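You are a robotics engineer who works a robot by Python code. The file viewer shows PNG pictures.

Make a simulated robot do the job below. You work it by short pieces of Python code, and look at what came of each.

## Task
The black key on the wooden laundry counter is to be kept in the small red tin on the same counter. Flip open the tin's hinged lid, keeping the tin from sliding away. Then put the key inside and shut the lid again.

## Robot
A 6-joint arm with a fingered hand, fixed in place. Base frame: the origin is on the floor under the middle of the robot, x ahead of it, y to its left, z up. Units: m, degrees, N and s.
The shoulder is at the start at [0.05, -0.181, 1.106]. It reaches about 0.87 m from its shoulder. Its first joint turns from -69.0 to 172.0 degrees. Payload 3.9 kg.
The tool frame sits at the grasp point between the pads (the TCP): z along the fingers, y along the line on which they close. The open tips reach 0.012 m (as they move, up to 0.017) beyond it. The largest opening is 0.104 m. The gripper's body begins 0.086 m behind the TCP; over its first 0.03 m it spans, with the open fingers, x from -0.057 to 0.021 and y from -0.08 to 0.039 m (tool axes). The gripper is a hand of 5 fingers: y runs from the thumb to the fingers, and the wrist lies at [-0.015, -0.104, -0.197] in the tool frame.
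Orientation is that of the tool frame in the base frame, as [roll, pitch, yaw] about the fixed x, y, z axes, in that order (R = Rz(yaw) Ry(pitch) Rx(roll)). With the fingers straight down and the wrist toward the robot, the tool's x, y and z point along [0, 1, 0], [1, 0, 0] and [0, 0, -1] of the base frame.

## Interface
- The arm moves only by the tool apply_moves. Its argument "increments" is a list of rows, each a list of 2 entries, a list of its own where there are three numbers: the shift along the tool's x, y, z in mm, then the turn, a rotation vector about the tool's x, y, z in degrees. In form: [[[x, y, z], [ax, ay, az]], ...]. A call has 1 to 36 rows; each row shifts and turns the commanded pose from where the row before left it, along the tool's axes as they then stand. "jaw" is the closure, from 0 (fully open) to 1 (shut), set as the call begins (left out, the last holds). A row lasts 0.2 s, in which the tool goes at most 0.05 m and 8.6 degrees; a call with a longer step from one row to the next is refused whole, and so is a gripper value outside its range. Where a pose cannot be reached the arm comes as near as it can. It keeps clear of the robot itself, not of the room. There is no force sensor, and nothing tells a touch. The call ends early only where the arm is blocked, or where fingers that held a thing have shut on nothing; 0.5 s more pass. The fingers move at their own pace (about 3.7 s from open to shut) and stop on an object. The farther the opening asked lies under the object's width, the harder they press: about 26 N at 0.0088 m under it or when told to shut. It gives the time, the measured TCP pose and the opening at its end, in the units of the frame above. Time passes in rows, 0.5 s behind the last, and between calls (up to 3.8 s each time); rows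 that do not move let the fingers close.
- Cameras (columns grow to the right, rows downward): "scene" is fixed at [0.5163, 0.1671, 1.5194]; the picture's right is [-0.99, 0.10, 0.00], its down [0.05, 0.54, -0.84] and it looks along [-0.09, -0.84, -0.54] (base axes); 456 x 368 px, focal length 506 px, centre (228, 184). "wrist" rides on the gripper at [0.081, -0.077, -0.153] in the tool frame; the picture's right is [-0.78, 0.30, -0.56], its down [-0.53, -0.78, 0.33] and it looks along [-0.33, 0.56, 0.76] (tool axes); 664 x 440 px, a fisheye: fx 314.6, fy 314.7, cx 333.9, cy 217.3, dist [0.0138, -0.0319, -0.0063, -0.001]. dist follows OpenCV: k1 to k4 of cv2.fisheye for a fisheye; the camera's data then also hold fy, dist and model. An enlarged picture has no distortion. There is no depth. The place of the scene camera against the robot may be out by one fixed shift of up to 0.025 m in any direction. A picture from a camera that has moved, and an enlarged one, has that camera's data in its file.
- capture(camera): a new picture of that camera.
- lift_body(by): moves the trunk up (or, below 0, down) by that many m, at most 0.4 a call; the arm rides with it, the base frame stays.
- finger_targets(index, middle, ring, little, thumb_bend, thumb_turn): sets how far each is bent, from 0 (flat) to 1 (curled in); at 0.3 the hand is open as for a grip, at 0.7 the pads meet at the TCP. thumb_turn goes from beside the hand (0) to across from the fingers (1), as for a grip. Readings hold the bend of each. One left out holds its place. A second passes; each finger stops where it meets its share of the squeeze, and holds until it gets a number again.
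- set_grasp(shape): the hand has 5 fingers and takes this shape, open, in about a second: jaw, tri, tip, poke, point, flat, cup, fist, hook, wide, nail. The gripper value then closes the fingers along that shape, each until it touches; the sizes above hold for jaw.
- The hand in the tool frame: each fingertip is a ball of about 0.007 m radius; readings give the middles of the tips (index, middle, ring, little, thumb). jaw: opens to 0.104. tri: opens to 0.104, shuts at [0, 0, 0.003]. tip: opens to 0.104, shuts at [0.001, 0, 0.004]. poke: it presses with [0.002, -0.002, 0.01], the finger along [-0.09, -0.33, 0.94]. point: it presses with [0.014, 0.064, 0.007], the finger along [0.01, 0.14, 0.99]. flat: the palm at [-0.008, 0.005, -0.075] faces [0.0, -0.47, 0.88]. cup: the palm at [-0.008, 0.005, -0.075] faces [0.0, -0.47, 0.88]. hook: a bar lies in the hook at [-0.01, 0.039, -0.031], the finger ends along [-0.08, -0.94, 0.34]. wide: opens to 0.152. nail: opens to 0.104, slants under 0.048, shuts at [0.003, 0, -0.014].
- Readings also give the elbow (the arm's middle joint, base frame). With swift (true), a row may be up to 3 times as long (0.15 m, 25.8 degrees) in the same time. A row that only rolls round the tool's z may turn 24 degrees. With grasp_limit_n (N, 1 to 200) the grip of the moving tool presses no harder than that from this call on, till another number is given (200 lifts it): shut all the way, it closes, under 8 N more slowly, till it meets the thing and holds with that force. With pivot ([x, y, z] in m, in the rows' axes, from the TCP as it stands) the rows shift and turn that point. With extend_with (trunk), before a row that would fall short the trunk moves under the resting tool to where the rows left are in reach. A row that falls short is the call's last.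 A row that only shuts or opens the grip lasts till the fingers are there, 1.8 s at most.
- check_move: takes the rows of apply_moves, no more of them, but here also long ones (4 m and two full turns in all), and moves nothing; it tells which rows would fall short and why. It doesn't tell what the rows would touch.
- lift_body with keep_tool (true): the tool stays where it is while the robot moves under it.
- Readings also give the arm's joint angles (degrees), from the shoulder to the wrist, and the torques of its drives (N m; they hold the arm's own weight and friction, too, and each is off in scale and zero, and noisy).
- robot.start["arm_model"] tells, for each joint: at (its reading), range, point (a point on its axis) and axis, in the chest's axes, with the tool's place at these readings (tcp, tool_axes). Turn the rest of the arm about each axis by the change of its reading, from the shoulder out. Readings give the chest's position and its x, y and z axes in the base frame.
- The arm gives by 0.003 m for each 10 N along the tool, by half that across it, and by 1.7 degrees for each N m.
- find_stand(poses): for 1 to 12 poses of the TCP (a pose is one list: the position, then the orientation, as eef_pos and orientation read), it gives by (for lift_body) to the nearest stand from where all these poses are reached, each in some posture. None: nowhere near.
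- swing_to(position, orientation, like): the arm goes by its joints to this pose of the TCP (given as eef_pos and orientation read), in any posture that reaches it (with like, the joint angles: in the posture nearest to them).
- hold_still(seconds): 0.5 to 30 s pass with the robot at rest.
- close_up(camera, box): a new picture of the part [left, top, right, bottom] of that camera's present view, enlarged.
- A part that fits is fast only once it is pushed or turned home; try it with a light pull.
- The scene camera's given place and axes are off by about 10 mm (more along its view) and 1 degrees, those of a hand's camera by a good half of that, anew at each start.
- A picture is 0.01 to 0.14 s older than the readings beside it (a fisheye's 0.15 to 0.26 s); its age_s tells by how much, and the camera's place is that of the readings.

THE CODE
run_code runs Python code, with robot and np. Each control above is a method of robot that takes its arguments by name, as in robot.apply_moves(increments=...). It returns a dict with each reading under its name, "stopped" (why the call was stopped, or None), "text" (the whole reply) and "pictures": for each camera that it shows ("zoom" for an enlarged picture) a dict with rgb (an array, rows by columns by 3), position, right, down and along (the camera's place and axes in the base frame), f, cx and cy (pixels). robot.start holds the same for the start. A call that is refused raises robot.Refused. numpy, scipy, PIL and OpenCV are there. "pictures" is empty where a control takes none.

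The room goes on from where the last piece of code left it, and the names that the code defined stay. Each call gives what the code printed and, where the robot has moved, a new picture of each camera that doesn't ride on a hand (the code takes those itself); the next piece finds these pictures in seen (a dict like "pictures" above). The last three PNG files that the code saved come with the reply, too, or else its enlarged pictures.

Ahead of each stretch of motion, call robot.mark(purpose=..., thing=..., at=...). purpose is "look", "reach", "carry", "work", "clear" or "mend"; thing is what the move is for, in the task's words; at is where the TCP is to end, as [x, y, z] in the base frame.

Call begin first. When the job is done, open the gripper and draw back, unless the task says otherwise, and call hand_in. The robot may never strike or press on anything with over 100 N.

Request:
begin()

```text
The code runs in /workdir/runs/start0.
time_s: 0.0
eef_pos: [0.2559, -0.3596, 1.2092]
orientation: [179.9, -0.1, 89.9]
grip_width: 0.1036
shape: jaw
bend: [0.3, 0.3, 0.3, 0.3, 0.3, 0.97]
fingertips: [[0.0063, 0.0581, 0.0027], [-0.0113, 0.0583, 0.0047], [-0.0286, 0.0596, 0.0001], [-0.0426, 0.0561, -0.0188], [-0.0005, -0.0593, 0.0015]]
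joint angles: [68.4, 119.6, 0.0, 130.2, 126.5, -90.1, 34.1]
joint torques: [-0.78, 6.77, -0.15, -3.28, -1.14, 0.85, 0.01]
elbow: [-0.0762, -0.4695, 1.2149]
trunk travel left (down, up): [-0.217, 0.24]
chest position: [0.0105, -0.0028, 1.1119]
chest axes: [[0.9886, 0.0007, -0.1503], [-0.0002, 1.0, 0.0036], [0.1503, -0.0035, 0.9886]]
at 0 s; pictures: scene
```

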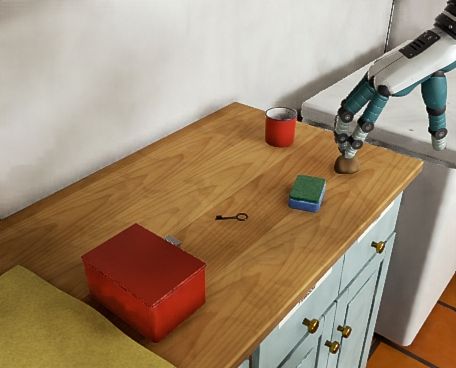

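```python
from PIL import Image
import json
print(robot.start.keys())
print(robot.start["text"])
print(robot.start["arm_model"])
s=robot.start["pictures"]["scene"]
print({k:v for k,v in s.items() if k!='rgb'})
def save(p,name): Image.fromarray(np.asarray(p['rgb']).astype(np.uint8)).save(name)
z=robot.close_up(camera="scene",box=[70,200,230,350]); Z1=z['pictures']['zoom']; save(Z1,'z1.png'); print({k:v for k,v in Z1.items() if k!='rgb'}, Z1['rgb'].shape)
z=robot.close_up(camera="scene",box=[195,185,270,245]); Z2=z['pictures']['zoom']; save(Z2,'z2.png')
w=robot.capture(camera="wrist"); W0=w['pictures']['wrist']; save(W0,'w0.png'); print({k:v for k,v in W0.items() if k!='rgb'})
```

```text
dict_keys(['stopped', 'text', 'time_s', 'eef_pos', 'orientation', 'grip_width', 'shape', 'bend', 'fingertips', 'joint angles', 'joint torques', 'elbow', 'trunk travel left (down, up)', 'chest position', 'chest axes', 'pictures', 'arm_model'])
time_s: 0.0
eef_pos: [0.2559, -0.3596, 1.2092]
orientation: [179.9, -0.1, 89.9]
grip_width: 0.1036
shape: jaw
bend: [0.3, 0.3, 0.3, 0.3, 0.3, 0.97]
fingertips: [[0.0063, 0.0581, 0.0027], [-0.0113, 0.0583, 0.0047], [-0.0286, 0.0596, 0.0001], [-0.0426, 0.0561, -0.0188], [-0.0005, -0.0593, 0.0015]]
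joint angles: [68.4, 119.6, 0.0, 130.2, 126.5, -90.1, 34.1]
joint torques: [-0.78, 6.77, -0.15, -3.28, -1.14, 0.85, 0.01]
elbow: [-0.0762, -0.4695, 1.2149]
trunk travel left (down, up): [-0.217, 0.24]
chest position: [0.0105, -0.0028, 1.1119]
chest axes: [[0.9886, 0.0007, -0.1503], [-0.0002, 1.0, 0.0036], [0.1503, -0.0035, 0.9886]]
{'at': [68.42, 119.56, 0.0, 130.22, 126.54, -90.13, 34.07], 'range': [[-66.0, 170.0], [-23.0, 147.0], [0.0, 0.0], [2.0, 144.0], [-164.0, 164.0], [-115.0, 115.0], [-172.0, 172.0]], 'point': [[0.0399, -0.1076, 0.0015], [0.0399, -0.1773, 0.0017], [-0.0057, -0.2636, 0.02], [-0.1011, -0.4648, 0.0906], [-0.0485, -0.4299, 0.17], [0.0946, -0.3647, 0.3168], [0.1339, -0.365, 0.2784]], 'axis': [[-0.0005, -1.0, 0.0036], [-0.3678, -0.0031, -0.9299], [0.0, 0.0, 0.0], [-0.8086, 0.495, 0.3182], [0.5774, 0.5635, 0.5908], [0.3905, -0.8261, 0.4063], [0.7157, -0.0053, -0.6984]], 'slides': [False, False, False, False, False, False, False], 'tcp': [0.2277, -0.351, 0.1376], 'tool_axes': [[0.0009, 1.0, -0.0066], [0.9885, 0.0001, 0.1512], [0.1512, -0.0066, -0.9885]]}
{'position': array([0.5163, 0.1671, 1.5194]), 'right': array([-0.9949,  0.1009,  0.    ]), 'down': array([ 0.0543,  0.5355, -0.8428]), 'along': array([-0.0851, -0.8385, -0.5383]), 'f': 505.5, 'cx': 228.0, 'cy': 184.0, 'age_s': 0.105}
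{'position': array([0.5163, 0.1671, 1.5194]), 'right': array([-0.9949,  0.1009,  0.    ]), 'down': array([ 0.0543,  0.5355, -0.8428]), 'along': array([-0.0851, -0.8385, -0.5383]), 'f': 1240.2, 'cx': 419.4, 'cy': -39.3, 'age_s': 0.105} (368, 456, 3)
{'position': array([ 0.1792, -0.2785,  1.3633]), 'right': array([ 0.2946, -0.7762,  0.5574]), 'down': array([-0.7761, -0.5347, -0.3343]), 'along': array([ 0.5575, -0.3341, -0.76  ]), 'f': 314.6, 'cx': 333.9, 'cy': 217.3, 'fy': 314.7, 'dist': array([ 0.0138, -0.0319, -0.0063, -0.001 ]), 'model': 'fisheye', 'age_s': 0.2}
at 0 s; pictures: z1.png, z2.png, w0.png
```

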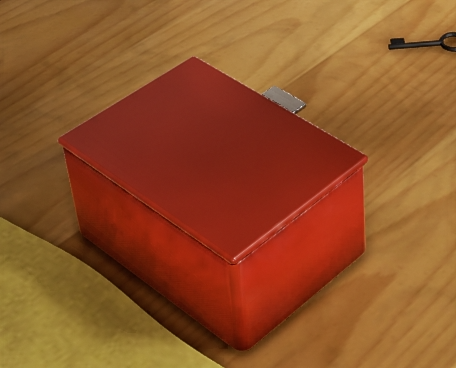

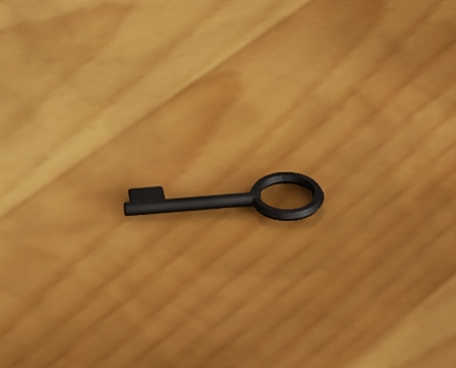

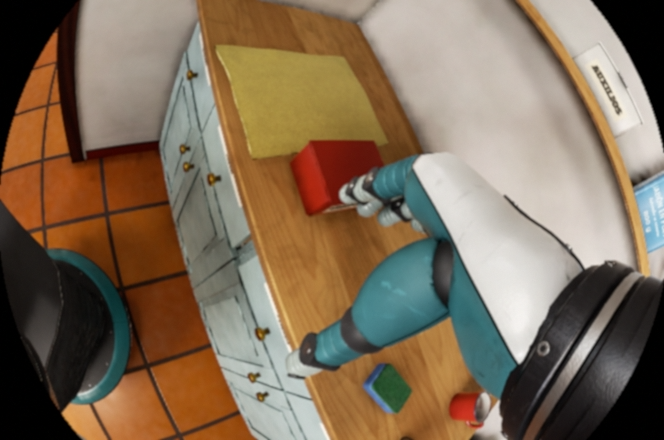

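```python
import cv2
from scipy.spatial.transform import Rotation as Rot
def zoom(cam,box,name=None,up=1):
    p=robot.close_up(camera=cam,box=box)['pictures']['zoom']
    if name:
        im=Image.fromarray(np.asarray(p['rgb']).astype(np.uint8))
        if up!=1: im=im.resize((im.width*up,im.height*up),Image.LANCZOS)
        im.save(name)
    return p
WZ1=zoom('wrist',[270,120,410,230],'wz1.png'); print({k:v for k,v in WZ1.items() if k!='rgb'}, WZ1['rgb'].shape)
WZ2=zoom('wrist',[345,345,505,440],'wz2.png'); print({k:v for k,v in WZ2.items() if k!='rgb'})
Z3=zoom('scene',[245,95,385,220],'z3.png')
```

```text
{'position': array([ 0.1792, -0.2785,  1.3633]), 'right': array([ 0.2946, -0.7762,  0.5574]), 'down': array([-0.7761, -0.5347, -0.3343]), 'along': array([ 0.5575, -0.3341, -0.76  ]), 'f': 1420.9, 'cx': 302.0, 'cy': 534.0, 'age_s': 0.2} (664, 664, 3)
{'position': array([ 0.1792, -0.2785,  1.3633]), 'right': array([ 0.2946, -0.7762,  0.5574]), 'down': array([-0.7761, -0.5347, -0.3343]), 'along': array([ 0.5575, -0.3341, -0.76  ]), 'f': 899.1, 'cx': -33.9, 'cy': -314.9, 'age_s': 0.2}
at 0 s; pictures: wz1.png, wz2.png, z3.png
```

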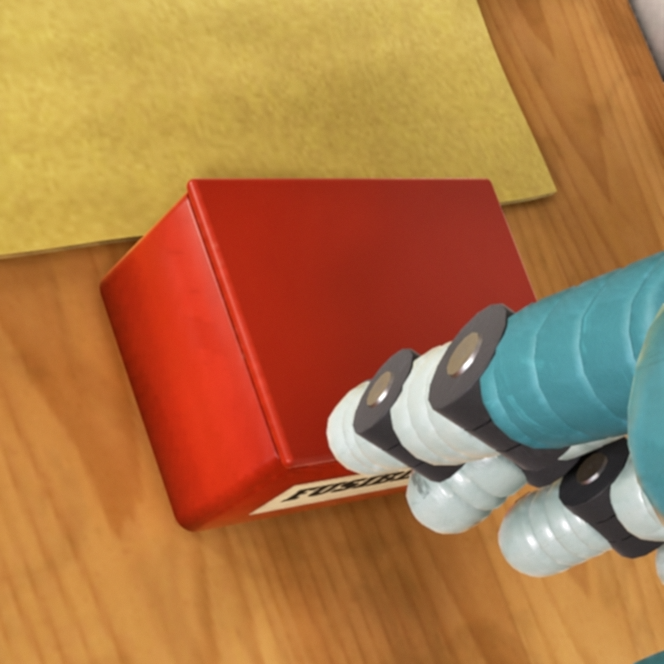

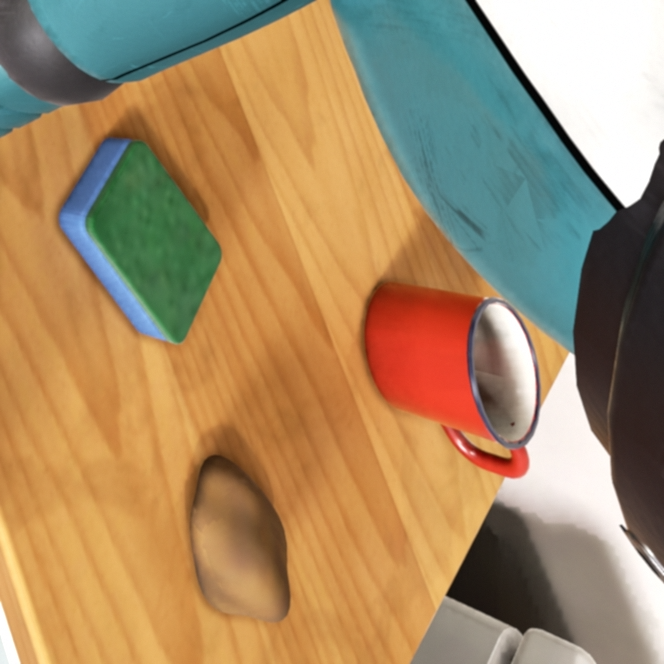

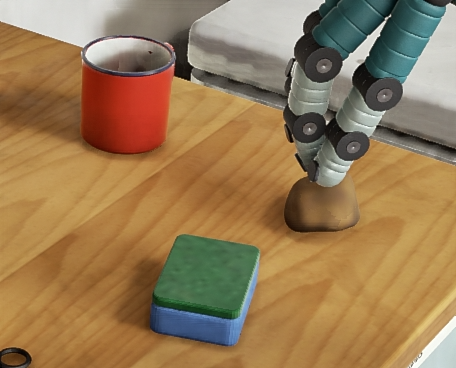

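```python
def ray(p,uv):
    u,v=uv
    if p.get('model')=='fisheye':
        K=np.array([[p['f'],0,p['cx']],[0,p['fy'],p['cy']],[0,0,1]])
        x,y=cv2.fisheye.undistortPoints(np.array([[[u,v]]],float),K,np.array(p['dist']))[0,0]
    else:
        x=(u-p['cx'])/p['f'];y=(v-p['cy'])/p['f']
    d=x*np.array(p['right'])+y*np.array(p['down'])+np.array(p['along'])
    return np.array(p['position']),d/np.linalg.norm(d)
def tri(*obs):
    A=np.zeros((3,3));b=np.zeros(3);rs=[ray(p,uv) for p,uv in obs]
    for o,d in rs:
        M=np.eye(3)-np.outer(d,d);A+=M;b+=M@o
    X=np.linalg.solve(A,b)
    return X,[round(float(np.linalg.norm(np.cross(X-o,d))),4) for o,d in rs]
def onz(p,uv,z):
    o,d=ray(p,uv);return o+d*(z-o[2])/d[2]
def proj(p,X):
    q=np.array(X)-p['position'];x,y,zz=q@p['right'],q@p['down'],q@p['along']
    if p.get('model')=='fisheye':
        r=np.hypot(x,y);th=np.arctan2(r,zz);k=p['dist'];td=th*(1+k[0]*th**2+k[1]*th**4+k[2]*th**6+k[3]*th**8)
        return np.array([p['cx']+p['f']*td*x/r,p['cy']+p['fy']*td*y/r])
    return np.array([p['cx']+p['f']*x/zz,p['cy']+p['f']*y/zz])
np.set_printoptions(precision=4,suppress=True)
print('A',tri((Z1,(58,141)),(WZ1,(490,180))))
print('D',tri((Z1,(234,261)),(WZ1,(190,181))))
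print('C',tri((Z1,(368,157)),(WZ1,(288,465))))
print("D'",tri((Z1,(240,351)),(WZ1,(101,286))))
print("C'",tri((Z1,(365,255)),(WZ1,(188,530))))
print('mug',tri((Z3,(128,56)),(WZ2,(504,373))))
print('sponge',tri((Z3,(206,276)),(WZ2,(154,240))))
print('cloth corner',tri((s,(18,265)),(WZ1,(555,192))))
```

```text
A (array([ 0.6886, -0.4756,  0.9779]), [0.0033, 0.0033])
D (array([ 0.5702, -0.3555,  0.9794]), [0.0033, 0.0033])
C (array([ 0.486 , -0.4355,  0.9805]), [0.0042, 0.0042])
D' (array([ 0.5728, -0.3595,  0.8963]), [0.0038, 0.0038])
C' (array([ 0.4917, -0.4364,  0.8959]), [0.0009, 0.0009])
mug (array([ 0.2624, -0.9835,  0.9734]), [0.0076, 0.0076])
sponge (array([ 0.2544, -0.708 ,  0.9287]), [0.0058, 0.0058])
cloth corner (array([ 0.8231, -0.5579,  0.8992]), [0.0047, 0.0047])
at 0 s; pictures: none, as the robot has not moved
```

```python
for n,uv in dict(A=(58,141),B=(193,57),C=(368,157),D=(234,261),t1=(263,95),t2=(274,86),t3=(306,104),t4=(295,112)).items(): print(n,onz(Z1,uv,0.98))
for n,uv in dict(tip=(124,209),ring=(288,196),end=(324,196),neck=(252,200),bit=(146,190)).items(): print(n,onz(Z2,uv,0.90))
Z4=zoom('scene',[145,220,205,268],'z4.png',2)
Z5=zoom('scene',[75,245,175,345],'z5.png',2)
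Z6=zoom('scene',[140,250,215,320],'z6.png',2)
```

```text
A [ 0.6899 -0.4778  0.98  ]
B [ 0.6063 -0.5613  0.98  ]
C [ 0.488  -0.4415  0.98  ]
D [ 0.5721 -0.3589  0.98  ]
t1 [ 0.5559 -0.5125  0.98  ]
t2 [ 0.5483 -0.5218  0.98  ]
t3 [ 0.5266 -0.4997  0.98  ]
t4 [ 0.5342 -0.4919  0.98  ]
tip [ 0.4576 -0.6671  0.9   ]
ring [ 0.4016 -0.6689  0.9   ]
end [ 0.3894 -0.6676  0.9   ]
neck [ 0.414  -0.6678  0.9   ]
bit [ 0.4493 -0.6772  0.9   ]
at 0 s; pictures: z4.png, z5.png, z6.png
```

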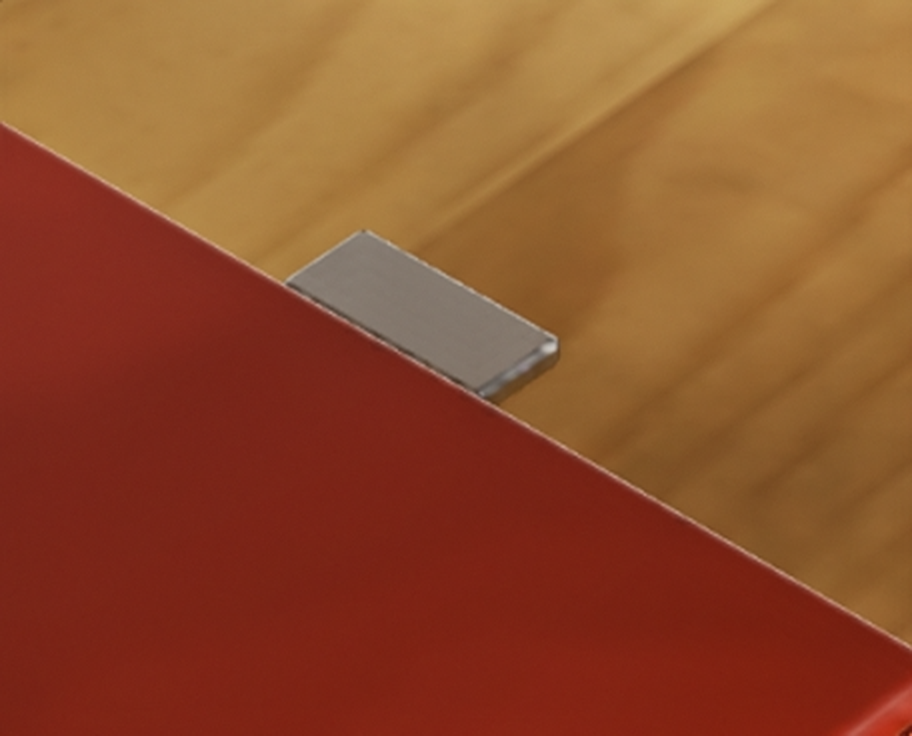

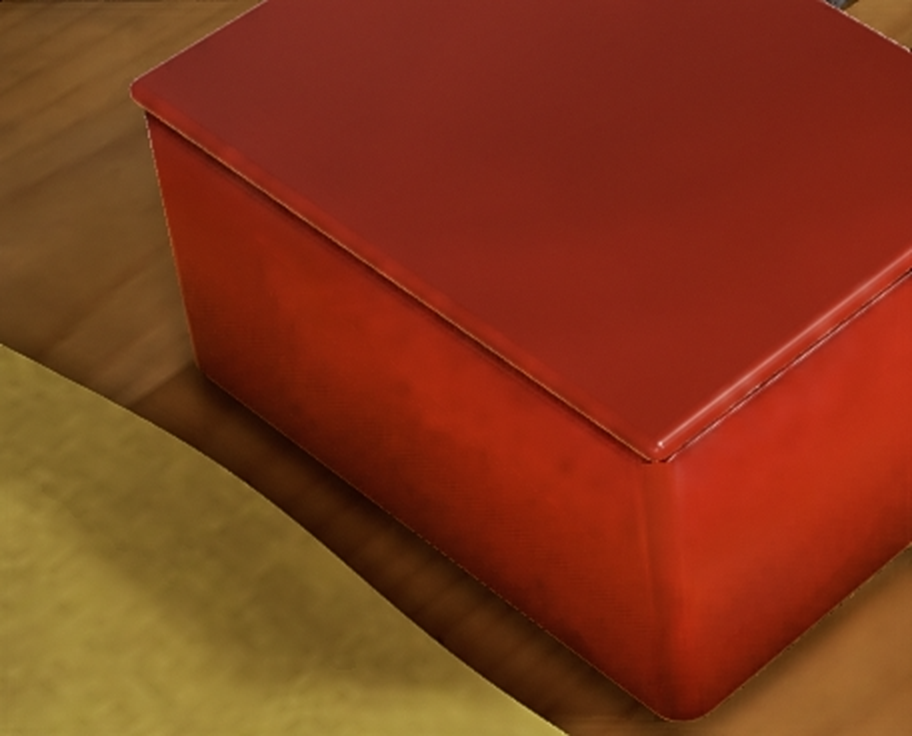

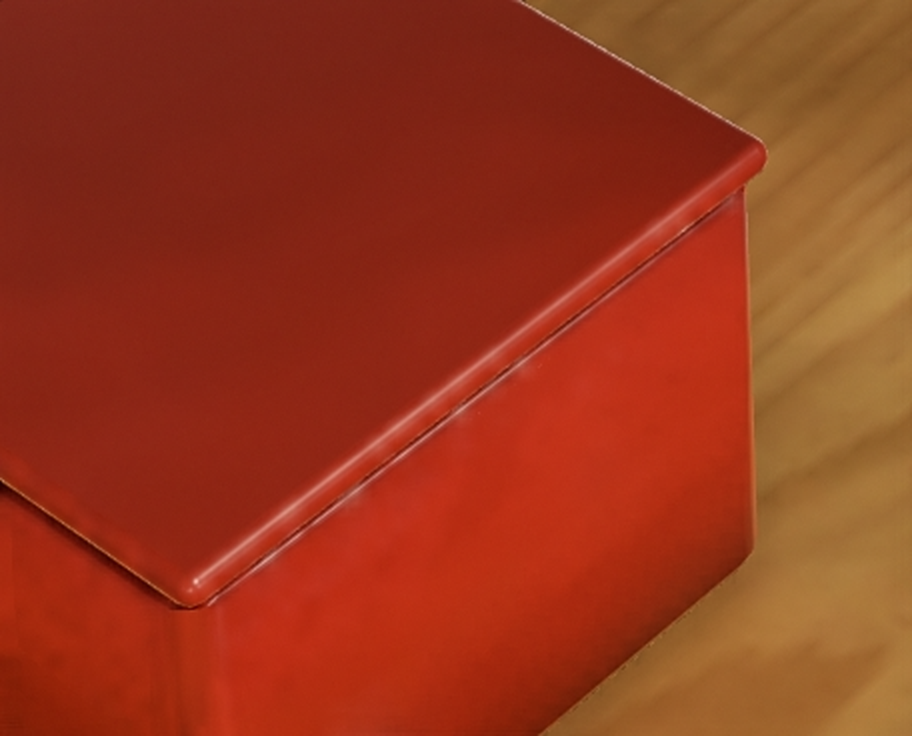

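```python
from PIL import ImageDraw
def RT(r): return Rot.from_euler('xyz',r['orientation'],degrees=True).as_matrix(), np.array(r['eef_pos'])
def tipsW(r):
    R,t=RT(r); return np.array(r['fingertips'])@R.T+t
def overlay(p,pts,name,up=2,rad=0.007,lines=()):
    im=Image.fromarray(np.asarray(p['rgb']).astype(np.uint8)); im=im.resize((int(im.width*up),int(im.height*up)),Image.LANCZOS); d=ImageDraw.Draw(im)
    for X in pts:
        uv=proj(p,X)*up; rr=max(2,rad*p['f']/np.linalg.norm(X-p['position'])*up)
        d.ellipse([uv[0]-rr,uv[1]-rr,uv[0]+rr,uv[1]+rr],outline=(255,0,255))
    for a,b in lines:
        d.line([*(proj(p,a)*up),*(proj(p,b)*up)],fill=(0,255,255))
    im.save(name)
r0=robot.start
T0=tipsW(r0);print(T0)
ZF=zoom('scene',[322,105,392,165]);overlay(ZF,T0,'a.png')
ZT=zoom('scene',[396,105,456,165]);overlay(ZT,T0,'b.png')
WF=zoom('wrist',[260,150,480,400]);overlay(WF,T0,'c.png',1.5)
print([onz(s,uv,0.897) for uv in [(423,161),(232,364),(235,102),(0,220)]])
```

```text
[[ 0.314  -0.3534  1.2066]
 [ 0.3142 -0.371   1.2046]
 [ 0.3155 -0.3883  1.2092]
 [ 0.3119 -0.4023  1.228 ]
 [ 0.1966 -0.36    1.2076]]
[array([-0.0705, -0.8586,  0.897 ]), array([ 0.4616, -0.3132,  0.897 ]), array([ 0.3494, -1.2649,  0.897 ]), array([ 0.8986, -0.7128,  0.897 ])]
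at 0 s; pictures: a.png, b.png, c.png
```

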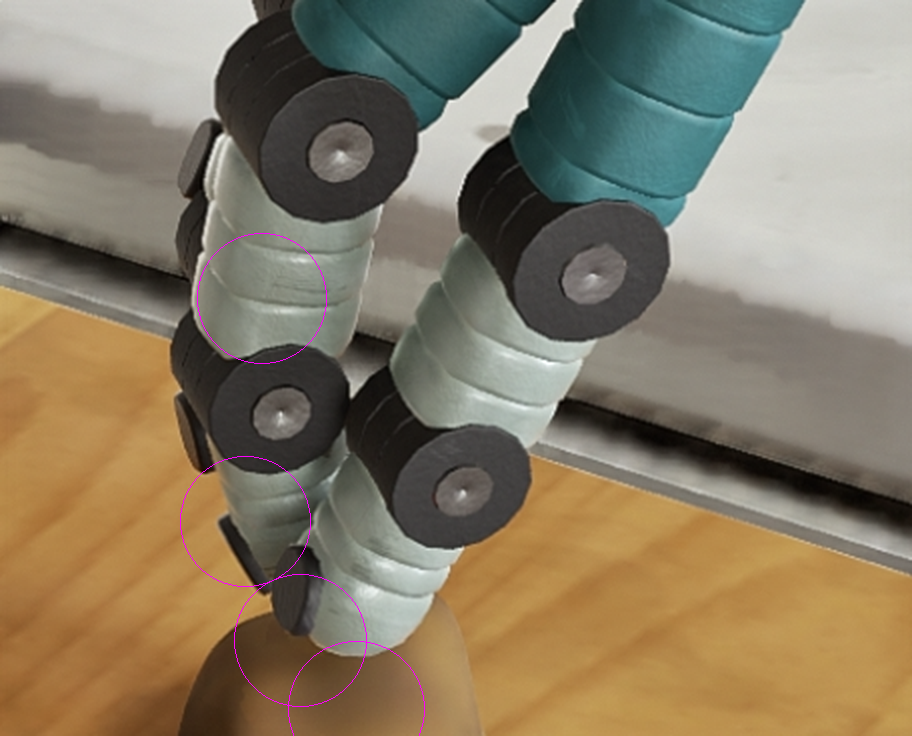

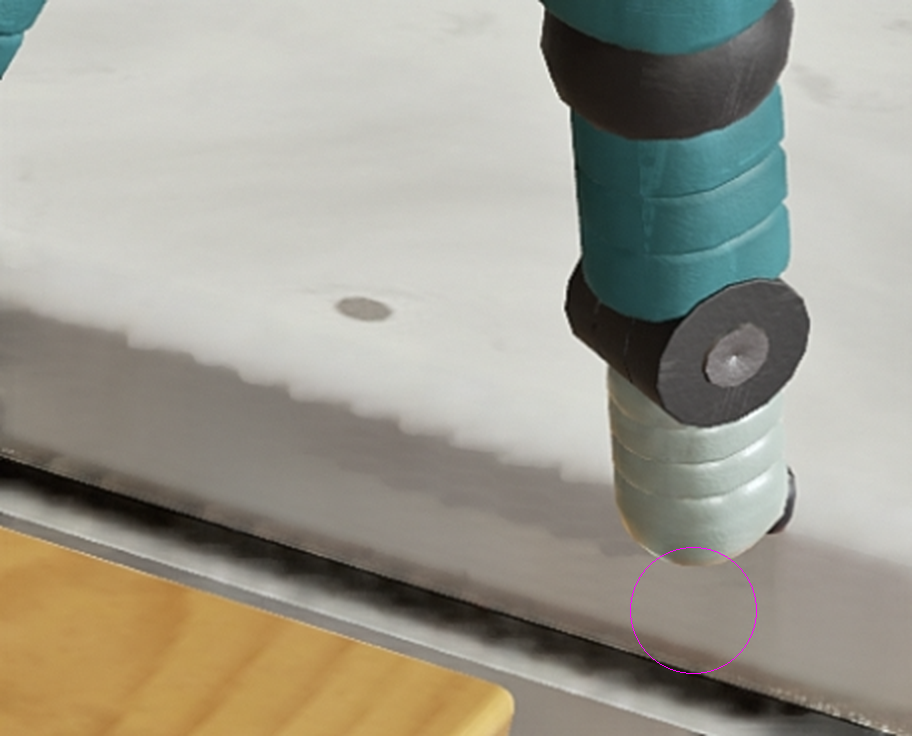

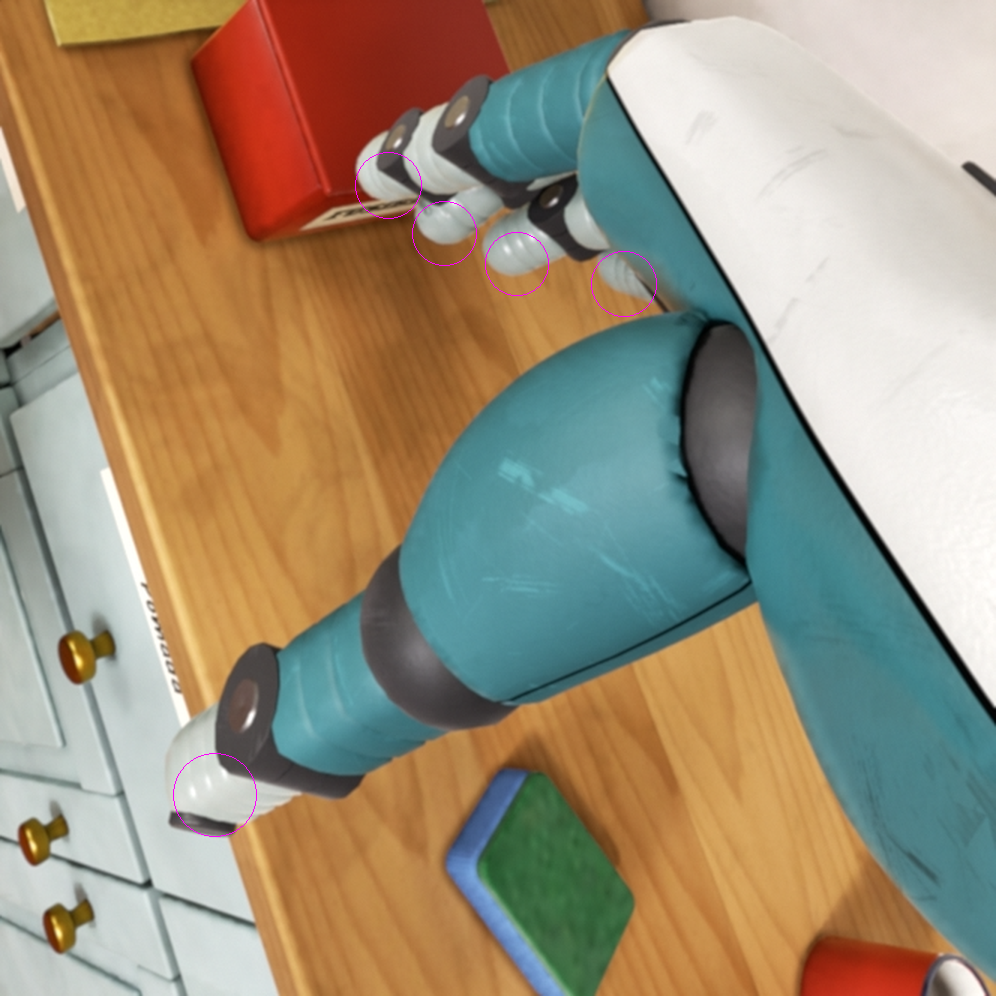

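```python
from scipy.optimize import least_squares
from scipy.spatial.transform import Slerp
AM=robot.start['arm_model']
def fk(q,r=r0):
    C=np.array(r['chest axes']).T; c=np.array(r['chest position'])
    R=np.eye(3);t=np.zeros(3);pts=[]
    for i in range(7):
        a=np.array(AM['axis'][i]);p=np.array(AM['point'][i]);pts.append(C@(R@p+t)+c)
        if np.linalg.norm(a)<0.5: continue
        Ri=Rot.from_rotvec(a/np.linalg.norm(a)*np.radians(q[i]-AM['at'][i])).as_matrix()
        t=R@(p-Ri@p)+t;R=R@Ri
    return C@R@np.array(AM['tool_axes']).T, C@(R@np.array(AM['tcp'])+t)+c, np.array(pts)
def ik(R,t,q0,r=r0):
    def f(q):
        Rq,tq,_=fk(q,r);return np.r_[(tq-t)*1000,Rot.from_matrix(Rq.T@R).as_rotvec()*300,(q-q0)*1e-3]
    o=least_squares(f,np.array(q0,float));return o.x,np.linalg.norm(o.fun[:6])
def ori(az,pitch,roll=0):
    # tool z at azimuth az, pitched down; x to the left; roll about tool z
    a,p=np.radians([az,pitch]);z=np.array([np.cos(p)*np.cos(a),np.cos(p)*np.sin(a),-np.sin(p)]);x=np.array([-np.sin(a),np.cos(a),0]);y=np.cross(z,x)
    return np.c_[x,y,z]@Rot.from_euler('z',roll,degrees=True).as_matrix()
def rows_from(poses,start):
    R,t=start;rows=[]
    for R2,t2 in poses:
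        rows.append([[float(v) for v in R.T@(t2-t)*1000],[float(v) for v in Rot.from_matrix(R.T@R2).as_rotvec(degrees=True)]]);R,t=R2,t2
    return rows
def seg(a,b,step=0.03,ang=6.5,n=None,via=None,ease=True):
    (Ra,ta),(Rb,tb)=a,b
    P=[ta]+([] if via is None else [np.array(v) for v in via])+[tb]
    def bez(s):
        Q=list(P)
        while len(Q)>1: Q=[(1-s)*Q[i]+s*Q[i+1] for i in range(len(Q)-1)]
        return Q[0]
    ss=np.linspace(0,1,200);B=np.array([bez(x) for x in ss]);Ls=np.r_[0,np.cumsum(np.linalg.norm(np.diff(B,axis=0),axis=1))];L=Ls[-1]
    A=np.degrees(Rot.from_matrix(Ra.T@Rb).magnitude())
    if n is None: n=int(np.ceil(max(L/step,A/ang,1)))
    sl=Slerp([0,1],Rot.from_matrix([Ra,Rb]));out=[]
    for i in range(1,n+1):
        x=i/n
        if ease: x=0.6*x+0.4*(3*x*x-2*x**3)
        x=min(1,x)
        out.append((sl(x).as_matrix(),bez(np.interp(x*L,Ls,ss) if L>1e-9 else x)))
    return out
print(fk(np.array(r0['joint angles'])))
u=np.array([0.704,-0.710,0]);nn=np.array([-0.710,-0.704,0]);ez=np.array([0,0,1.])
H=np.array([0.631,-0.418,0.975]);TH=np.array([-0.0005,-0.0593,0.0015])
for az,p in [(-20,25),(-10,25),(0,20),(-20,35)]:
    R=ori(az,p);q=np.array(r0['joint angles']);print(az,p)
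    for th in [0,45,90,115]:
        c,sn=np.cos(np.radians(th)),np.sin(np.radians(th))
        tip=H+0.123*(c*nn+sn*ez)-0.01*(-sn*nn+c*ez)
        if th==0:
            for Rr,tt in seg(RT(r0),(R,tip-R@TH)): q,e=ik(Rr,tt,q)
        q,e=ik(R,tip-R@TH,q);P=fk(q)[2];print(th,q.round(0),round(e,2),'elbow',P[3],'wrist',P[5],P[6])
```

```text
(array([[ 0.001 ,  1.    ,  0.0016],
       [ 1.    , -0.0011, -0.003 ],
       [-0.0031,  0.0016, -1.    ]]), array([ 0.2565, -0.3543,  1.2126]), array([[ 0.0502, -0.1104,  1.107 ],
       [ 0.0502, -0.1801,  1.1069],
       [ 0.0079, -0.2664,  1.1316],
       [-0.0759, -0.4679,  1.2151],
       [-0.0119, -0.4333,  1.2858],
       [ 0.1517, -0.3686,  1.4097],
       [ 0.1848, -0.3688,  1.3658]]))
-20 25
0 [-10.  82.  -0.  99. -53. -42. 134.] 8.64 elbow [ 0.0643 -0.508   1.0547] wrist [ 0.3596 -0.4461  1.0042] [ 0.4098 -0.465   1.016 ]
45 [  2.  85.  -0. 106. -33. -39. 114.] 0.0 elbow [ 0.0763 -0.5096  1.0729] wrist [ 0.3722 -0.4297  1.0979] [ 0.4226 -0.4481  1.1093]
90 [-18. 124.  -0. 103. -22. -55. 146.] 0.0 elbow [ 0.16   -0.4532  1.2612] wrist [ 0.4318 -0.3705  1.141 ] [ 0.4823 -0.3889  1.1524]
115 [-26. 138.  -0. 100. -14. -59. 155.] 0.0 elbow [ 0.2134 -0.402   1.2928] wrist [ 0.4694 -0.3333  1.1337] [ 0.5199 -0.3517  1.1451]
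-10 25
0 [-11.  87.   0.  91. -74. -34. 161.] 20.98 elbow [ 0.0724 -0.5106  1.0799] wrist [ 0.3643 -0.4794  0.9973] [ 0.4168 -0.4894  1.0097]
45 [  8.  80.   0.  98. -42. -22. 120.] 12.91 elbow [ 0.0792 -0.5058  1.0476] wrist [ 0.3781 -0.459   1.0978] [ 0.4309 -0.4689  1.1092]
90 [ 42.  39.   0. 107.   9. -40.  28.] 0.0 elbow [ 0.217  -0.3893  0.9098] wrist [ 0.4253 -0.4047  1.141 ] [ 0.4782 -0.4141  1.1524]
115 [ 49.  26.   0. 102.   4. -41.  18.] 0.0 elbow [ 0.2642 -0.325   0.898 ] wrist [ 0.4628 -0.3675  1.1337] [ 0.5158 -0.3768  1.1451]
0 20
0 [-14.  91.   0.  82. -98. -41. 192.] 19.26 elbow [ 0.0807 -0.511   1.1024] wrist [ 0.3589 -0.5207  0.9784] [ 0.4111 -0.5205  0.9957]
45 [  3.  91.   0.  86. -97. -23. 189.] 20.96 elbow [ 0.0807 -0.511   1.1113] wrist [ 0.3831 -0.4984  1.0757] [ 0.4354 -0.4983  1.0924]
90 [  38.   63.    0.   90. -117.   12.  179.] 0.0 elbow [ 0.1501 -0.474   0.9884] wrist [ 0.4218 -0.4395  1.1234] [ 0.4743 -0.4395  1.1395]
115 [  45.   49.    0.   88. -125.   18.  174.] 0.0 elbow [ 0.2029 -0.4314  0.9522] wrist [ 0.4594 -0.4023  1.1161] [ 0.5119 -0.4023  1.1322]
-20 35
0 [ -3.  78.  -0. 102. -31. -34. 109.] 7.78 elbow [ 0.0662 -0.5044  1.0363] wrist [ 0.3689 -0.4501  1.0402] [ 0.4204 -0.4694  1.0422]
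45 [ -0.  93.  -0. 107. -15. -39. 108.] 0.0 elbow [ 0.0828 -0.5105  1.1218] wrist [ 0.382  -0.4333  1.1318] [ 0.4336 -0.4521  1.1337]
90 [-15. 127.  -0. 102. -10. -44. 140.] 0.0 elbow [ 0.1578 -0.4452  1.276 ] wrist [ 0.4417 -0.3741  1.1749] [ 0.4933 -0.3929  1.1768]
115 [-23. 139.  -0.  98.  -6. -46. 151.] 0.0 elbow [ 0.2076 -0.3955  1.305 ] wrist [ 0.4793 -0.3369  1.1676] [ 0.5308 -0.3557  1.1695]
at 0 s; pictures: none, as the robot has not moved
```

```python
AX=np.array(AM['axis']);PT=np.array(AM['point']);AT=np.array(AM['at']);RG=np.array(AM['range']);IDX=[0,1,3,4,5,6]
def rodr(a,t):
    K=np.array([[0,-a[2],a[1]],[a[2],0,-a[0]],[-a[1],a[0],0]]);return np.eye(3)+np.sin(t)*K+(1-np.cos(t))*K@K
TA=Rot.from_matrix(np.array(AM['tool_axes']).T).as_matrix()
def fkj(q,r=r0):
    C=np.array(r['chest axes']).T; c=np.array(r['chest position']);R=np.eye(3);t=np.zeros(3);ps=[];as_=[]
    for i in IDX:
        a=AX[i]/np.linalg.norm(AX[i]);p=PT[i];ps.append(C@(R@p+t)+c);as_.append(C@R@a)
        Ri=rodr(a,np.radians(q[i]-AT[i]));t=R@(p-Ri@p)+t;R=R@Ri
    T=C@(R@np.array(AM['tcp'])+t)+c;ps=np.array(ps);as_=np.array(as_)
    J=np.r_[np.cross(as_,T-ps).T,as_.T*0.3]
    return C@R@TA,T,J,ps
def ik2(R,t,q0,r=r0,it=30):
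    q=np.array(q0,float)
    for k in range(it):
        Rq,T,J,ps=fkj(q,r);e=np.r_[t-T,0.3*Rot.from_matrix(R@Rq.T).as_rotvec()]
        if np.linalg.norm(e)<2e-4:break
        d=np.degrees(J.T@np.linalg.solve(J@J.T+1e-5*np.eye(6),e));d*=min(1,20/np.abs(d).max());q[IDX]+=d
    return q,np.linalg.norm(e),np.linalg.svd(J)[1][-1]*np.sign(np.linalg.det(J)),ps
def track(poses,q0,r=r0):
    q=np.array(q0,float);out=[]
    for R,t in poses:
        q,e,sv,ps=ik2(R,t,q,r);out.append((q.copy(),e,sv,min((q-RG[:,0])[IDX].min(),(RG[:,1]-q)[IDX].min()),ps))
    return out
def summ(o): return 'err %.4f minsv %.3f margin %.0f'%(max(x[1] for x in o),min(abs(x[2]) for x in o),min(x[3] for x in o))
def lidpt(th,rad,off):
    c,sn=np.cos(np.radians(th)),np.sin(np.radians(th));return H+rad*(c*nn+sn*ez)+off*(-sn*nn+c*ez)
q0=np.array(r0['joint angles']);print(ik2(*RT(r0),q0)[:3])
for az in [-45,-30,-15,0,20]:
  for p in [20,35,50]:
    for ro in [-30,0,30]:
        R=ori(az,p,ro)
        arc=[(R,lidpt(th,0.123,-0.01)-R@TH) for th in range(0,121,10)]
        o1=track(seg(RT(r0),arc[0]),q0);o2=track(arc,o1[-1][0])
        print(az,p,ro,'|',summ(o1),'|',summ(o2),o2[0][0].round(0),o2[-1][0].round(0))
```

```text
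(array([ 72.6323, 111.5797,   0.    , 130.5214, 123.2269, -97.4934,
        37.6944]), np.float64(0.00010443927619641693), np.float64(0.018015511367719384))
-45 20 -30 | err 0.2184 minsv 0.001 margin -7 | err 0.0000 minsv 0.051 margin 30 [ 13.  48.   0. 105. -42. -37.  54.] [ 54.   7.   0.  91. -36. -41.  -0.]
-45 20 0 | err 0.2610 minsv 0.001 margin -12 | err 0.0000 minsv 0.070 margin -11 [-37. 117.   0. 109. -18. -92. 143.] [-34. 158.   0. 102.  22. -83. 152.]
-45 20 30 | err 0.2166 minsv 0.002 margin -38 | err 0.0001 minsv 0.074 margin -17 [ -40.  124.    0.  112.    5. -104.  174.] [-36. 164.   0. 102.  45. -89. 177.]
-45 35 -30 | err 0.1453 minsv 0.006 margin -0 | err 0.0001 minsv 0.062 margin 30 [ 21.  47.   0. 109. -12. -49.  30.] [ 62.   7.   0.  89. -26. -58.  -5.]
-45 35 0 | err 0.1572 minsv 0.000 margin -5 | err 0.0001 minsv 0.084 margin 29 [ 24.  41.   0. 106. -31. -59.  60.] [ 61.   6.   0.  83. -49. -58.  34.]
-45 35 30 | err 0.1875 minsv 0.001 margin -10 | err 0.0000 minsv 0.103 margin 28 [ 28.  35.   0. 102. -41. -74.  83.] [ 63.   5.   0.  78. -64. -70.  68.]
-45 50 -30 | err 0.0946 minsv 0.001 margin -9 | err 0.0000 minsv 0.071 margin 32 [ 31.  46.   0. 108.   8. -64.  19.] [ 70.   9.   0.  81. -18. -72.  -4.]
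-45 50 0 | err 0.1256 minsv 0.001 margin 3 | err 0.0000 minsv 0.086 margin 30 [ 33.  40.   0. 104. -13. -72.  46.] [ 70.   7.   0.  77. -39. -72.  28.]
-45 50 30 | err 0.1440 minsv 0.006 margin -6 | err 0.0000 minsv 0.101 margin 26 [ 37.  34.   0. 100. -28. -84.  69.] [ 72.   6.   0.  70. -54. -81.  59.]
-30 20 -30 | err 0.5847 minsv 0.001 margin -10 | err 0.0538 minsv 0.002 margin -34 [  2.  85.   0. 119. 144.  40. -94.] [  50.   37.    0.  100.  191.   41. -188.]
-30 20 0 | err 0.7673 minsv 0.001 margin -188 | err 0.0001 minsv 0.028 margin -170 [   3.   62.    0.  102.  306.  -44. -251.] [  50.   13.    0.   94.  320.  -38. -324.]
-30 20 30 | err 0.3648 minsv 0.000 margin -15 | err 0.0000 minsv 0.053 margin -6 [-33. 107.   0. 108. -21. -87. 166.] [-32. 152.   0. 105.  22. -83. 178.]
-30 35 -30 | err 0.4596 minsv 0.000 margin -0 | err 0.0125 minsv 0.000 margin 31 [ -1.  78.   0. 105. -22. -28.  76.] [ 59.  14.   0.  96.  -1. -60. -14.]
-30 35 0 | err 0.6588 minsv 0.001 margin -10 | err 0.6994 minsv 0.001 margin -47 [-16. 106.   0. 153.  96.  46.  -1.] [-27. 168.   0.  91. 211.  48. -33.]
-30 35 30 | err 0.2519 minsv 0.001 margin -10 | err 0.0000 minsv 0.055 margin -7 [-23. 104.   0. 111.  -8. -74. 149.] [-27. 154.   0. 103.  33. -66. 166.]
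-30 50 -30 | err 0.1339 minsv 0.000 margin 6 | err 0.0002 minsv 0.025 margin 0 [ -9.  96.   0. 104.   0. -25.  80.] [-25. 147.   0.  87.   2. -17. 131.]
-30 50 0 | err 0.1491 minsv 0.001 margin 4 | err 0.0000 minsv 0.053 margin 35 [ 24.  54.   0. 108.   5. -59.  50.] [ 68.  12.   0.  85. -19. -71.  17.]
-30 50 30 | err 0.1546 minsv 0.004 margin -5 | err 0.0001 minsv 0.072 margin 30 [ 29.  46.   0. 106.  -9. -75.  70.] [ 69.   9.   0.  79. -38. -77.  48.]
-15 20 -30 | err 0.4290 minsv 0.000 margin -9 | err 0.2201 minsv 0.004 margin -7 [  3.  79.   0. 118. 109.  21. -63.] [-25. 154.   0. 105. 155.  60. -34.]
-15 20 0 | err 0.5505 minsv 0.000 margin -9 | err 0.1258 minsv 0.023 margin -13 [ -8.  92.   0. 118. 131.  51. -48.] [-28. 159.   0. 103. 177.  68. -15.]
-15 20 30 | err 0.4506 minsv 0.001 margin -11 | err 0.0462 minsv 0.002 margin 19 [-12.  79.   0. 101. -46. -53. 153.] [ 48.  18.   0.  95. -35. -44.  65.]
-15 35 -30 | err 0.3080 minsv 0.001 margin -10 | err 0.0644 minsv 0.000 margin 2 [ -2.  78.   0.  93. -36.  -1.  90.] [-23. 140.   0.  85. -52. -27. 168.]
-15 35 0 | err 0.4353 minsv 0.001 margin -137 | err 0.1738 minsv 0.003 margin -137 [  -2.  102.    0.  115. -210.   38.  309.] [  56.   41.    0.   94. -161.   51.  195.]
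-15 35 30 | err 0.4935 minsv 0.001 margin -10 | err 0.6913 minsv 0.001 margin -5 [-31.  76.   0. 134.  16. -16.  68.] [ 57.  16.   0.  94. -23. -61.  48.]
-15 50 -30 | err 0.1483 minsv 0.001 margin 1 | err 0.0992 minsv 0.003 margin 8 [  8.  82.   0. 108.  53. -23.  11.] [-24. 139.   0.  79. -28.  -1. 146.]
-15 50 0 | err 0.2021 minsv 0.000 margin 6 | err 0.0032 minsv 0.004 margin 4 [  7.  77.   0. 106.  14. -34.  67.] [-24. 143.   0.  89.   2. -23. 147.]
-15 50 30 | err 0.1763 minsv 0.014 margin 4 | err 0.0000 minsv 0.036 margin 34 [ 18.  62.   0. 107.   7. -59.  77.] [ 67.  15.   0.  85. -18. -75.  38.]
0 20 -30 | err 0.3110 minsv 0.000 margin -97 | err 0.1623 minsv 0.000 margin -94 [ -24.  105.    0.   81.  258.  -51. -181.] [ 34.  73.   0. 113. 148.  -3. -93.]
0 20 0 | err 0.4041 minsv 0.002 margin -118 | err 0.0472 minsv 0.001 margin -147 [ -30.  105.    0.   86.  282.  -55. -176.] [ -27.  132.    0.   88.  311.  -52. -178.]
0 20 30 | err 0.5278 minsv 0.001 margin -180 | err 0.1940 minsv 0.003 margin -159 [   3.   81.    0.  114. -228.   37.  331.] [  46.   49.    0.   98. -171.   38.  241.]
0 35 -30 | err 0.2184 minsv 0.001 margin -52 | err 0.0882 minsv 0.003 margin -52 [   1.   99.    0.   85.  216.  -22. -143.] [-22. 145.   0.  99. 123.  37. -10.]
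0 35 0 | err 0.2591 minsv 0.000 margin -9 | err 0.1378 minsv 0.000 margin -27 [ -7.  77.   0.  92. -11.  -3.  88.] [-24. 136.   0.  83. -52. -30. 190.]
0 35 30 | err 0.4216 minsv 0.000 margin -31 | err 0.2175 minsv 0.001 margin -31 [  9.  89.   0. 113. 153.  21. -37.] [-23. 156.   0.  95. 187.  39.  -2.]
0 50 -30 | err 0.1355 minsv 0.001 margin 7 | err 0.0001 minsv 0.005 margin 32 [  7.  97.   0.  99. 130. -16. -55.] [ 69.  28.   0.  88.  47. -76. -31.]
0 50 0 | err 0.1883 minsv 0.002 margin -10 | err 0.1034 minsv 0.002 margin -75 [ -5.  94.   0. 107.  54.  -4.  39.] [-24. 148.   0.  72. -97. -10. 247.]
0 50 30 | err 0.2311 minsv 0.000 margin -6 | err 0.0274 minsv 0.004 margin 6 [  4.  80.   0. 105.  19. -34.  85.] [-23. 141.   0.  90.  11. -23. 156.]
20 20 -30 | err 0.2386 minsv 0.000 margin -58 | err 0.0000 minsv 0.025 margin -26 [  11.   82.    0.   74.  187.  -55. -127.] [ 53.  48.   0.  90. 106. -45. -68.]
20 20 0 | err 0.2754 minsv 0.002 margin -86 | err 0.0136 minsv 0.003 margin -81 [ -24.  103.    0.   70.  245.  -59. -135.] [ 48.  45.   0.  96.  78. -29. -22.]
20 20 30 | err 0.3482 minsv 0.002 margin -27 | err 0.1765 minsv 0.001 margin 44 [-4. 66.  0. 95. 25.  7. 70.] [ 46.  37.   0.  96.  35. -30.  33.]
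20 35 -30 | err 0.1794 minsv 0.002 margin -15 | err 0.0000 minsv 0.030 margin 3 [  19.   83.    0.   81.  161.  -48. -101.] [ 63.  41.   0.  86.  86. -63. -53.]
20 35 0 | err 0.2117 minsv 0.001 margin -49 | err 0.0034 minsv 0.004 margin -100 [   4.   93.    0.   80.  194.  -31. -101.] [ -29.  139.    0.   67.  264.  -41. -122.]
20 35 30 | err 0.2544 minsv 0.000 margin -9 | err 0.0736 minsv 0.001 margin -13 [ -3.  77.   0.  88.   1.   4. 101.] [  58.   46.    0.   75. -119.   42.  185.]
20 50 -30 | err 0.1212 minsv 0.001 margin -50 | err 0.0000 minsv 0.053 margin -70 [ -24.  121.    0.   66.  214.  -57. -122.] [ -34.  149.    0.   52.  234.  -56. -109.]
20 50 0 | err 0.1297 minsv 0.003 margin -49 | err 0.0000 minsv 0.035 margin -76 [ -16.  115.    0.   74.  213.  -34. -102.] [-30. 148.   0.  61. 240. -35. -93.]
20 50 30 | err 0.1479 minsv 0.001 margin -9 | err 0.1100 minsv 0.003 margin 10 [ -0.  91.   0. 100.  63.  -8.  47.] [-25. 132.   0.  79. -10.   1. 162.]
at 0 s; pictures: none, as the robot has not moved
```

```python
rng=np.random.default_rng(0)
def allsol(R,t,r=r0,N=40):
    S=[]
    for k in range(N):
        q=rng.uniform(RG[:,0],RG[:,1]);q,e,sv,ps=ik2(R,t,q,r,40)
        q=(q+180)%360-180
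        m=min((q-RG[:,0])[IDX].min(),(RG[:,1]-q)[IDX].min())
        if e<1e-3 and m>-15 and not any(np.abs(q-x[0]).max()<3 for x in S): S.append((q,sv,m,ps[2]))
    return S
def shifted(dz):
    r=dict(r0);r['chest position']=np.array(r0['chest position'])+[0,0,dz];return r
def eul(R): return [float(v) for v in Rot.from_matrix(R).as_euler('xyz',degrees=True)]
K0=np.array([0.42,-0.665,0.90]);TC=np.array([0.585,-0.46,0.93])
for dz in [0,0.1,0.2]:
    print('dz',dz)
    for name,R,t in [('key90',ori(-90,90),K0),('key60',ori(-60,90),K0),('drop',ori(-25,80),TC),('tab',ori(-35,30,0),lidpt(0,.123,-.01)-ori(-35,30,0)@TH),('tab30',ori(-35,30,30),lidpt(0,.123,-.01)-ori(-35,30,30)@TH)]:
        for x in allsol(R,t,shifted(dz),25): print('  ',name,x[0].round(0),'sv %.3f m %.0f'%x[1:3],x[3])
print(robot.find_stand(poses=[[*map(float,K0),*eul(ori(-90,90))]])['text'])
```

```text
dz 0
   key90 [  31.   76.    0.   75. -145.   96. -113.] sv 0.048 m 19 [ 0.1078 -0.5017  1.046 ]
   key90 [  28.   63.    0.   88.   24. -104.   77.] sv -0.036 m 11 [ 0.1288 -0.4756  0.9767]
   key90 [ -17.  112.    0.   70. -100.   65.  -95.] sv -0.054 m 35 [ 0.13   -0.487   1.2062]
   key90 [-11. 102.   0.  94.  62. -76. 106.] sv 0.040 m 39 [ 0.1008 -0.5041  1.1606]
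   drop [  43.   55.    0.   90. -144.   81. -159.] sv 0.094 m 13 [ 0.1834 -0.4496  0.9653]
   drop [ -26.  134.    0.   85.  -91.   21. -120.] sv -0.040 m 13 [ 0.2044 -0.4181  1.2802]
   drop [ 42.  36.   0. 101.  17. -91.  24.] sv -0.089 m 24 [ 0.2228 -0.3749  0.9003]
   drop [-24. 125.   0. 106.  43. -31. 100.] sv 0.077 m 22 [ 0.1765 -0.4527  1.249 ]
   tab [ 12.  53.   0. 107. -32. -48.  78.] sv -0.052 m 37 [ 0.0933 -0.4448  0.9108]
   tab [-23. 102.   0. 108. -26. -67. 132.] sv 0.052 m 36 [ 0.1117 -0.504   1.1488]
   tab [ 11.  81.   0. 116. 169.  60. -94.] sv 0.048 m -5 [ 0.0827 -0.5068  1.0554]
   tab [-23. 129.   0. 114. 177.  75. -41.] sv -0.052 m -13 [ 0.1836 -0.4388  1.2673]
   tab30 [ 19.  44.   0. 106. -36. -65.  94.] sv -0.081 m 38 [ 0.121  -0.4096  0.8773]
   tab30 [ 18.  71.   0. 116. 167.  78. -81.] sv 0.066 m -3 [ 0.0974 -0.4921  1.0028]
   tab30 [ -29.  138.    0.  109. -161.   81.  -12.] sv -0.076 m 3 [ 0.2242 -0.4006  1.2845]
   tab30 [-29. 110.   0. 112.  -6. -85. 158.] sv 0.066 m 14 [ 0.1432 -0.4908  1.1794]
dz 0.1
   key90 [  22.   71.    0.   72. -148.   86. -108.] sv 0.062 m 16 [ 0.1051 -0.4921  1.1067]
   key90 [-35. 109.   0.  91.  63. -57. 120.] sv 0.058 m 31 [ 0.147  -0.4924  1.2663]
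   key90 [-39. 117.   0.  66. -92.  49. -87.] sv -0.061 m 27 [ 0.1805 -0.4757  1.2849]
   key90 [ 20.  57.   0.  83.  19. -93.  81.] sv -0.054 m 22 [ 0.1168 -0.4567  1.0352]
   drop [  32.   52.    0.   88. -147.   68. -157.] sv 0.105 m 15 [ 0.1574 -0.4405  1.0305]
   drop [ 31.  34.   0.  98.  14. -76.  27.] sv -0.105 m 39 [ 0.1819 -0.3634  0.9631]
   drop [ -42.  143.    0.   85. -130.   15.  -69.] sv -0.021 m 4 [ 0.2749 -0.3779  1.3511]
   drop [-41. 126.   0.  98.  16. -26. 129.] sv 0.070 m 21 [ 0.2193 -0.4472  1.3093]
   tab [  7.  45.   0.  96. -53. -39.  94.] sv -0.067 m 48 [ 0.075  -0.4128  0.971 ]
   tab [  6.  65.   0. 112. 151.  54. -93.] sv 0.081 m 13 [ 0.0737 -0.4789  1.0635]
   tab [-48. 140.   0. 106. 178.  86. -20.] sv -0.082 m -14 [ 0.2798 -0.3917  1.3206]
   tab [-49. 117.   0. 100. -25. -80. 156.] sv 0.080 m 16 [ 0.1922 -0.4754  1.2623]
   tab30 [ 12.  38.   0.  96. -50. -56. 109.] sv -0.101 m 48 [ 0.0933 -0.3828  0.9471]
   tab30 [ 10.  58.   0. 111. 151.  71. -77.] sv 0.090 m 13 [ 0.0854 -0.46    1.0314]
   tab30 [ -51.  146.    0.  101. -159.   85.    5.] sv -0.101 m 1 [ 0.3027 -0.3644  1.3196]
   tab30 [ -51.  122.    0.  105.   -3.  -90. -180.] sv 0.085 m -8 [ 0.2162 -0.461   1.2699]
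dz 0.2
   key90 [-62. 122.   0.  81.  65. -37. 137.] sv 0.062 m 4 [ 0.2238 -0.4619  1.3366]
   key90 [ 21.  46.   0.  71.   9. -81.  80.] sv -0.076 m 34 [ 0.1274 -0.4193  1.0896]
   key90 [-66. 125.   0.  56. -77.  33. -83.] sv -0.051 m 0 [ 0.2414 -0.4509  1.3299]
   key90 [  22.   60.    0.   64. -157.   76. -108.] sv 0.081 m 7 [ 0.1164 -0.4671  1.153 ]
   key60 [  5.  58.   0.  80.  26. -60.  63.] sv -0.064 m 55 [ 0.068  -0.4598  1.1284]
   key60 [ -59.  116.    0.   61.  -87.   15. -107.] sv -0.026 m 7 [ 0.1963 -0.4772  1.3354]
   key60 [   7.   69.    0.   65. -136.   52. -132.] sv 0.068 m 28 [ 0.077  -0.489   1.1874]
   key60 [-56. 108.   0.  81.  34. -24. 126.] sv 0.055 m 10 [ 0.1562 -0.4946  1.324 ]
   drop [-61. 134.   0.  84.  -9. -23. 165.] sv 0.054 m 5 [ 0.2749 -0.4194  1.3584]
   drop [  26.   45.    0.   80. -152.   55. -159.] sv 0.103 m 12 [ 0.1467 -0.4152  1.0929]
   drop [ -61.  152.    0.   83. -167.   23.  -21.] sv -0.057 m -5 [ 0.3336 -0.3375  1.3799]
   drop [ 25.  28.   0.  88.   8. -61.  27.] sv -0.128 m 51 [ 0.1609 -0.3378  1.0362]
   tab [ -71.  150.    0.   91. -175.   90.   -6.] sv -0.111 m -11 [ 0.3391 -0.343   1.3269]
   tab [  5.  48.   0. 102. 132.  44. -89.] sv 0.092 m 32 [ 0.0667 -0.4244  1.0822]
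   tab [-72. 131.   0.  89. -14. -88. 175.] sv 0.106 m -6 [ 0.2688 -0.4303  1.3141]
   tab [  7.  38.   0.  80. -80. -33. 119.] sv -0.062 m 53 [ 0.0726 -0.3832  1.0449]
   tab30 [ -72.  154.    0.   87. -154.   84.   17.] sv -0.120 m -7 [ 0.3483 -0.3258  1.3238]
   tab30 [ 10.  32.   0.  80. -68. -48. 128.] sv -0.086 m 44 [ 0.086  -0.3531  1.0255]
   tab30 [ -72.  135.    0.   94.    7.  -91. -161.] sv 0.107 m -6 [ 0.2848 -0.4153  1.3158]
   tab30 [  8.  43.   0. 101. 135.  60. -71.] sv 0.105 m 29 [ 0.0782 -0.4071  1.0659]
by: 0.0
at 0 s; pictures: scene
```

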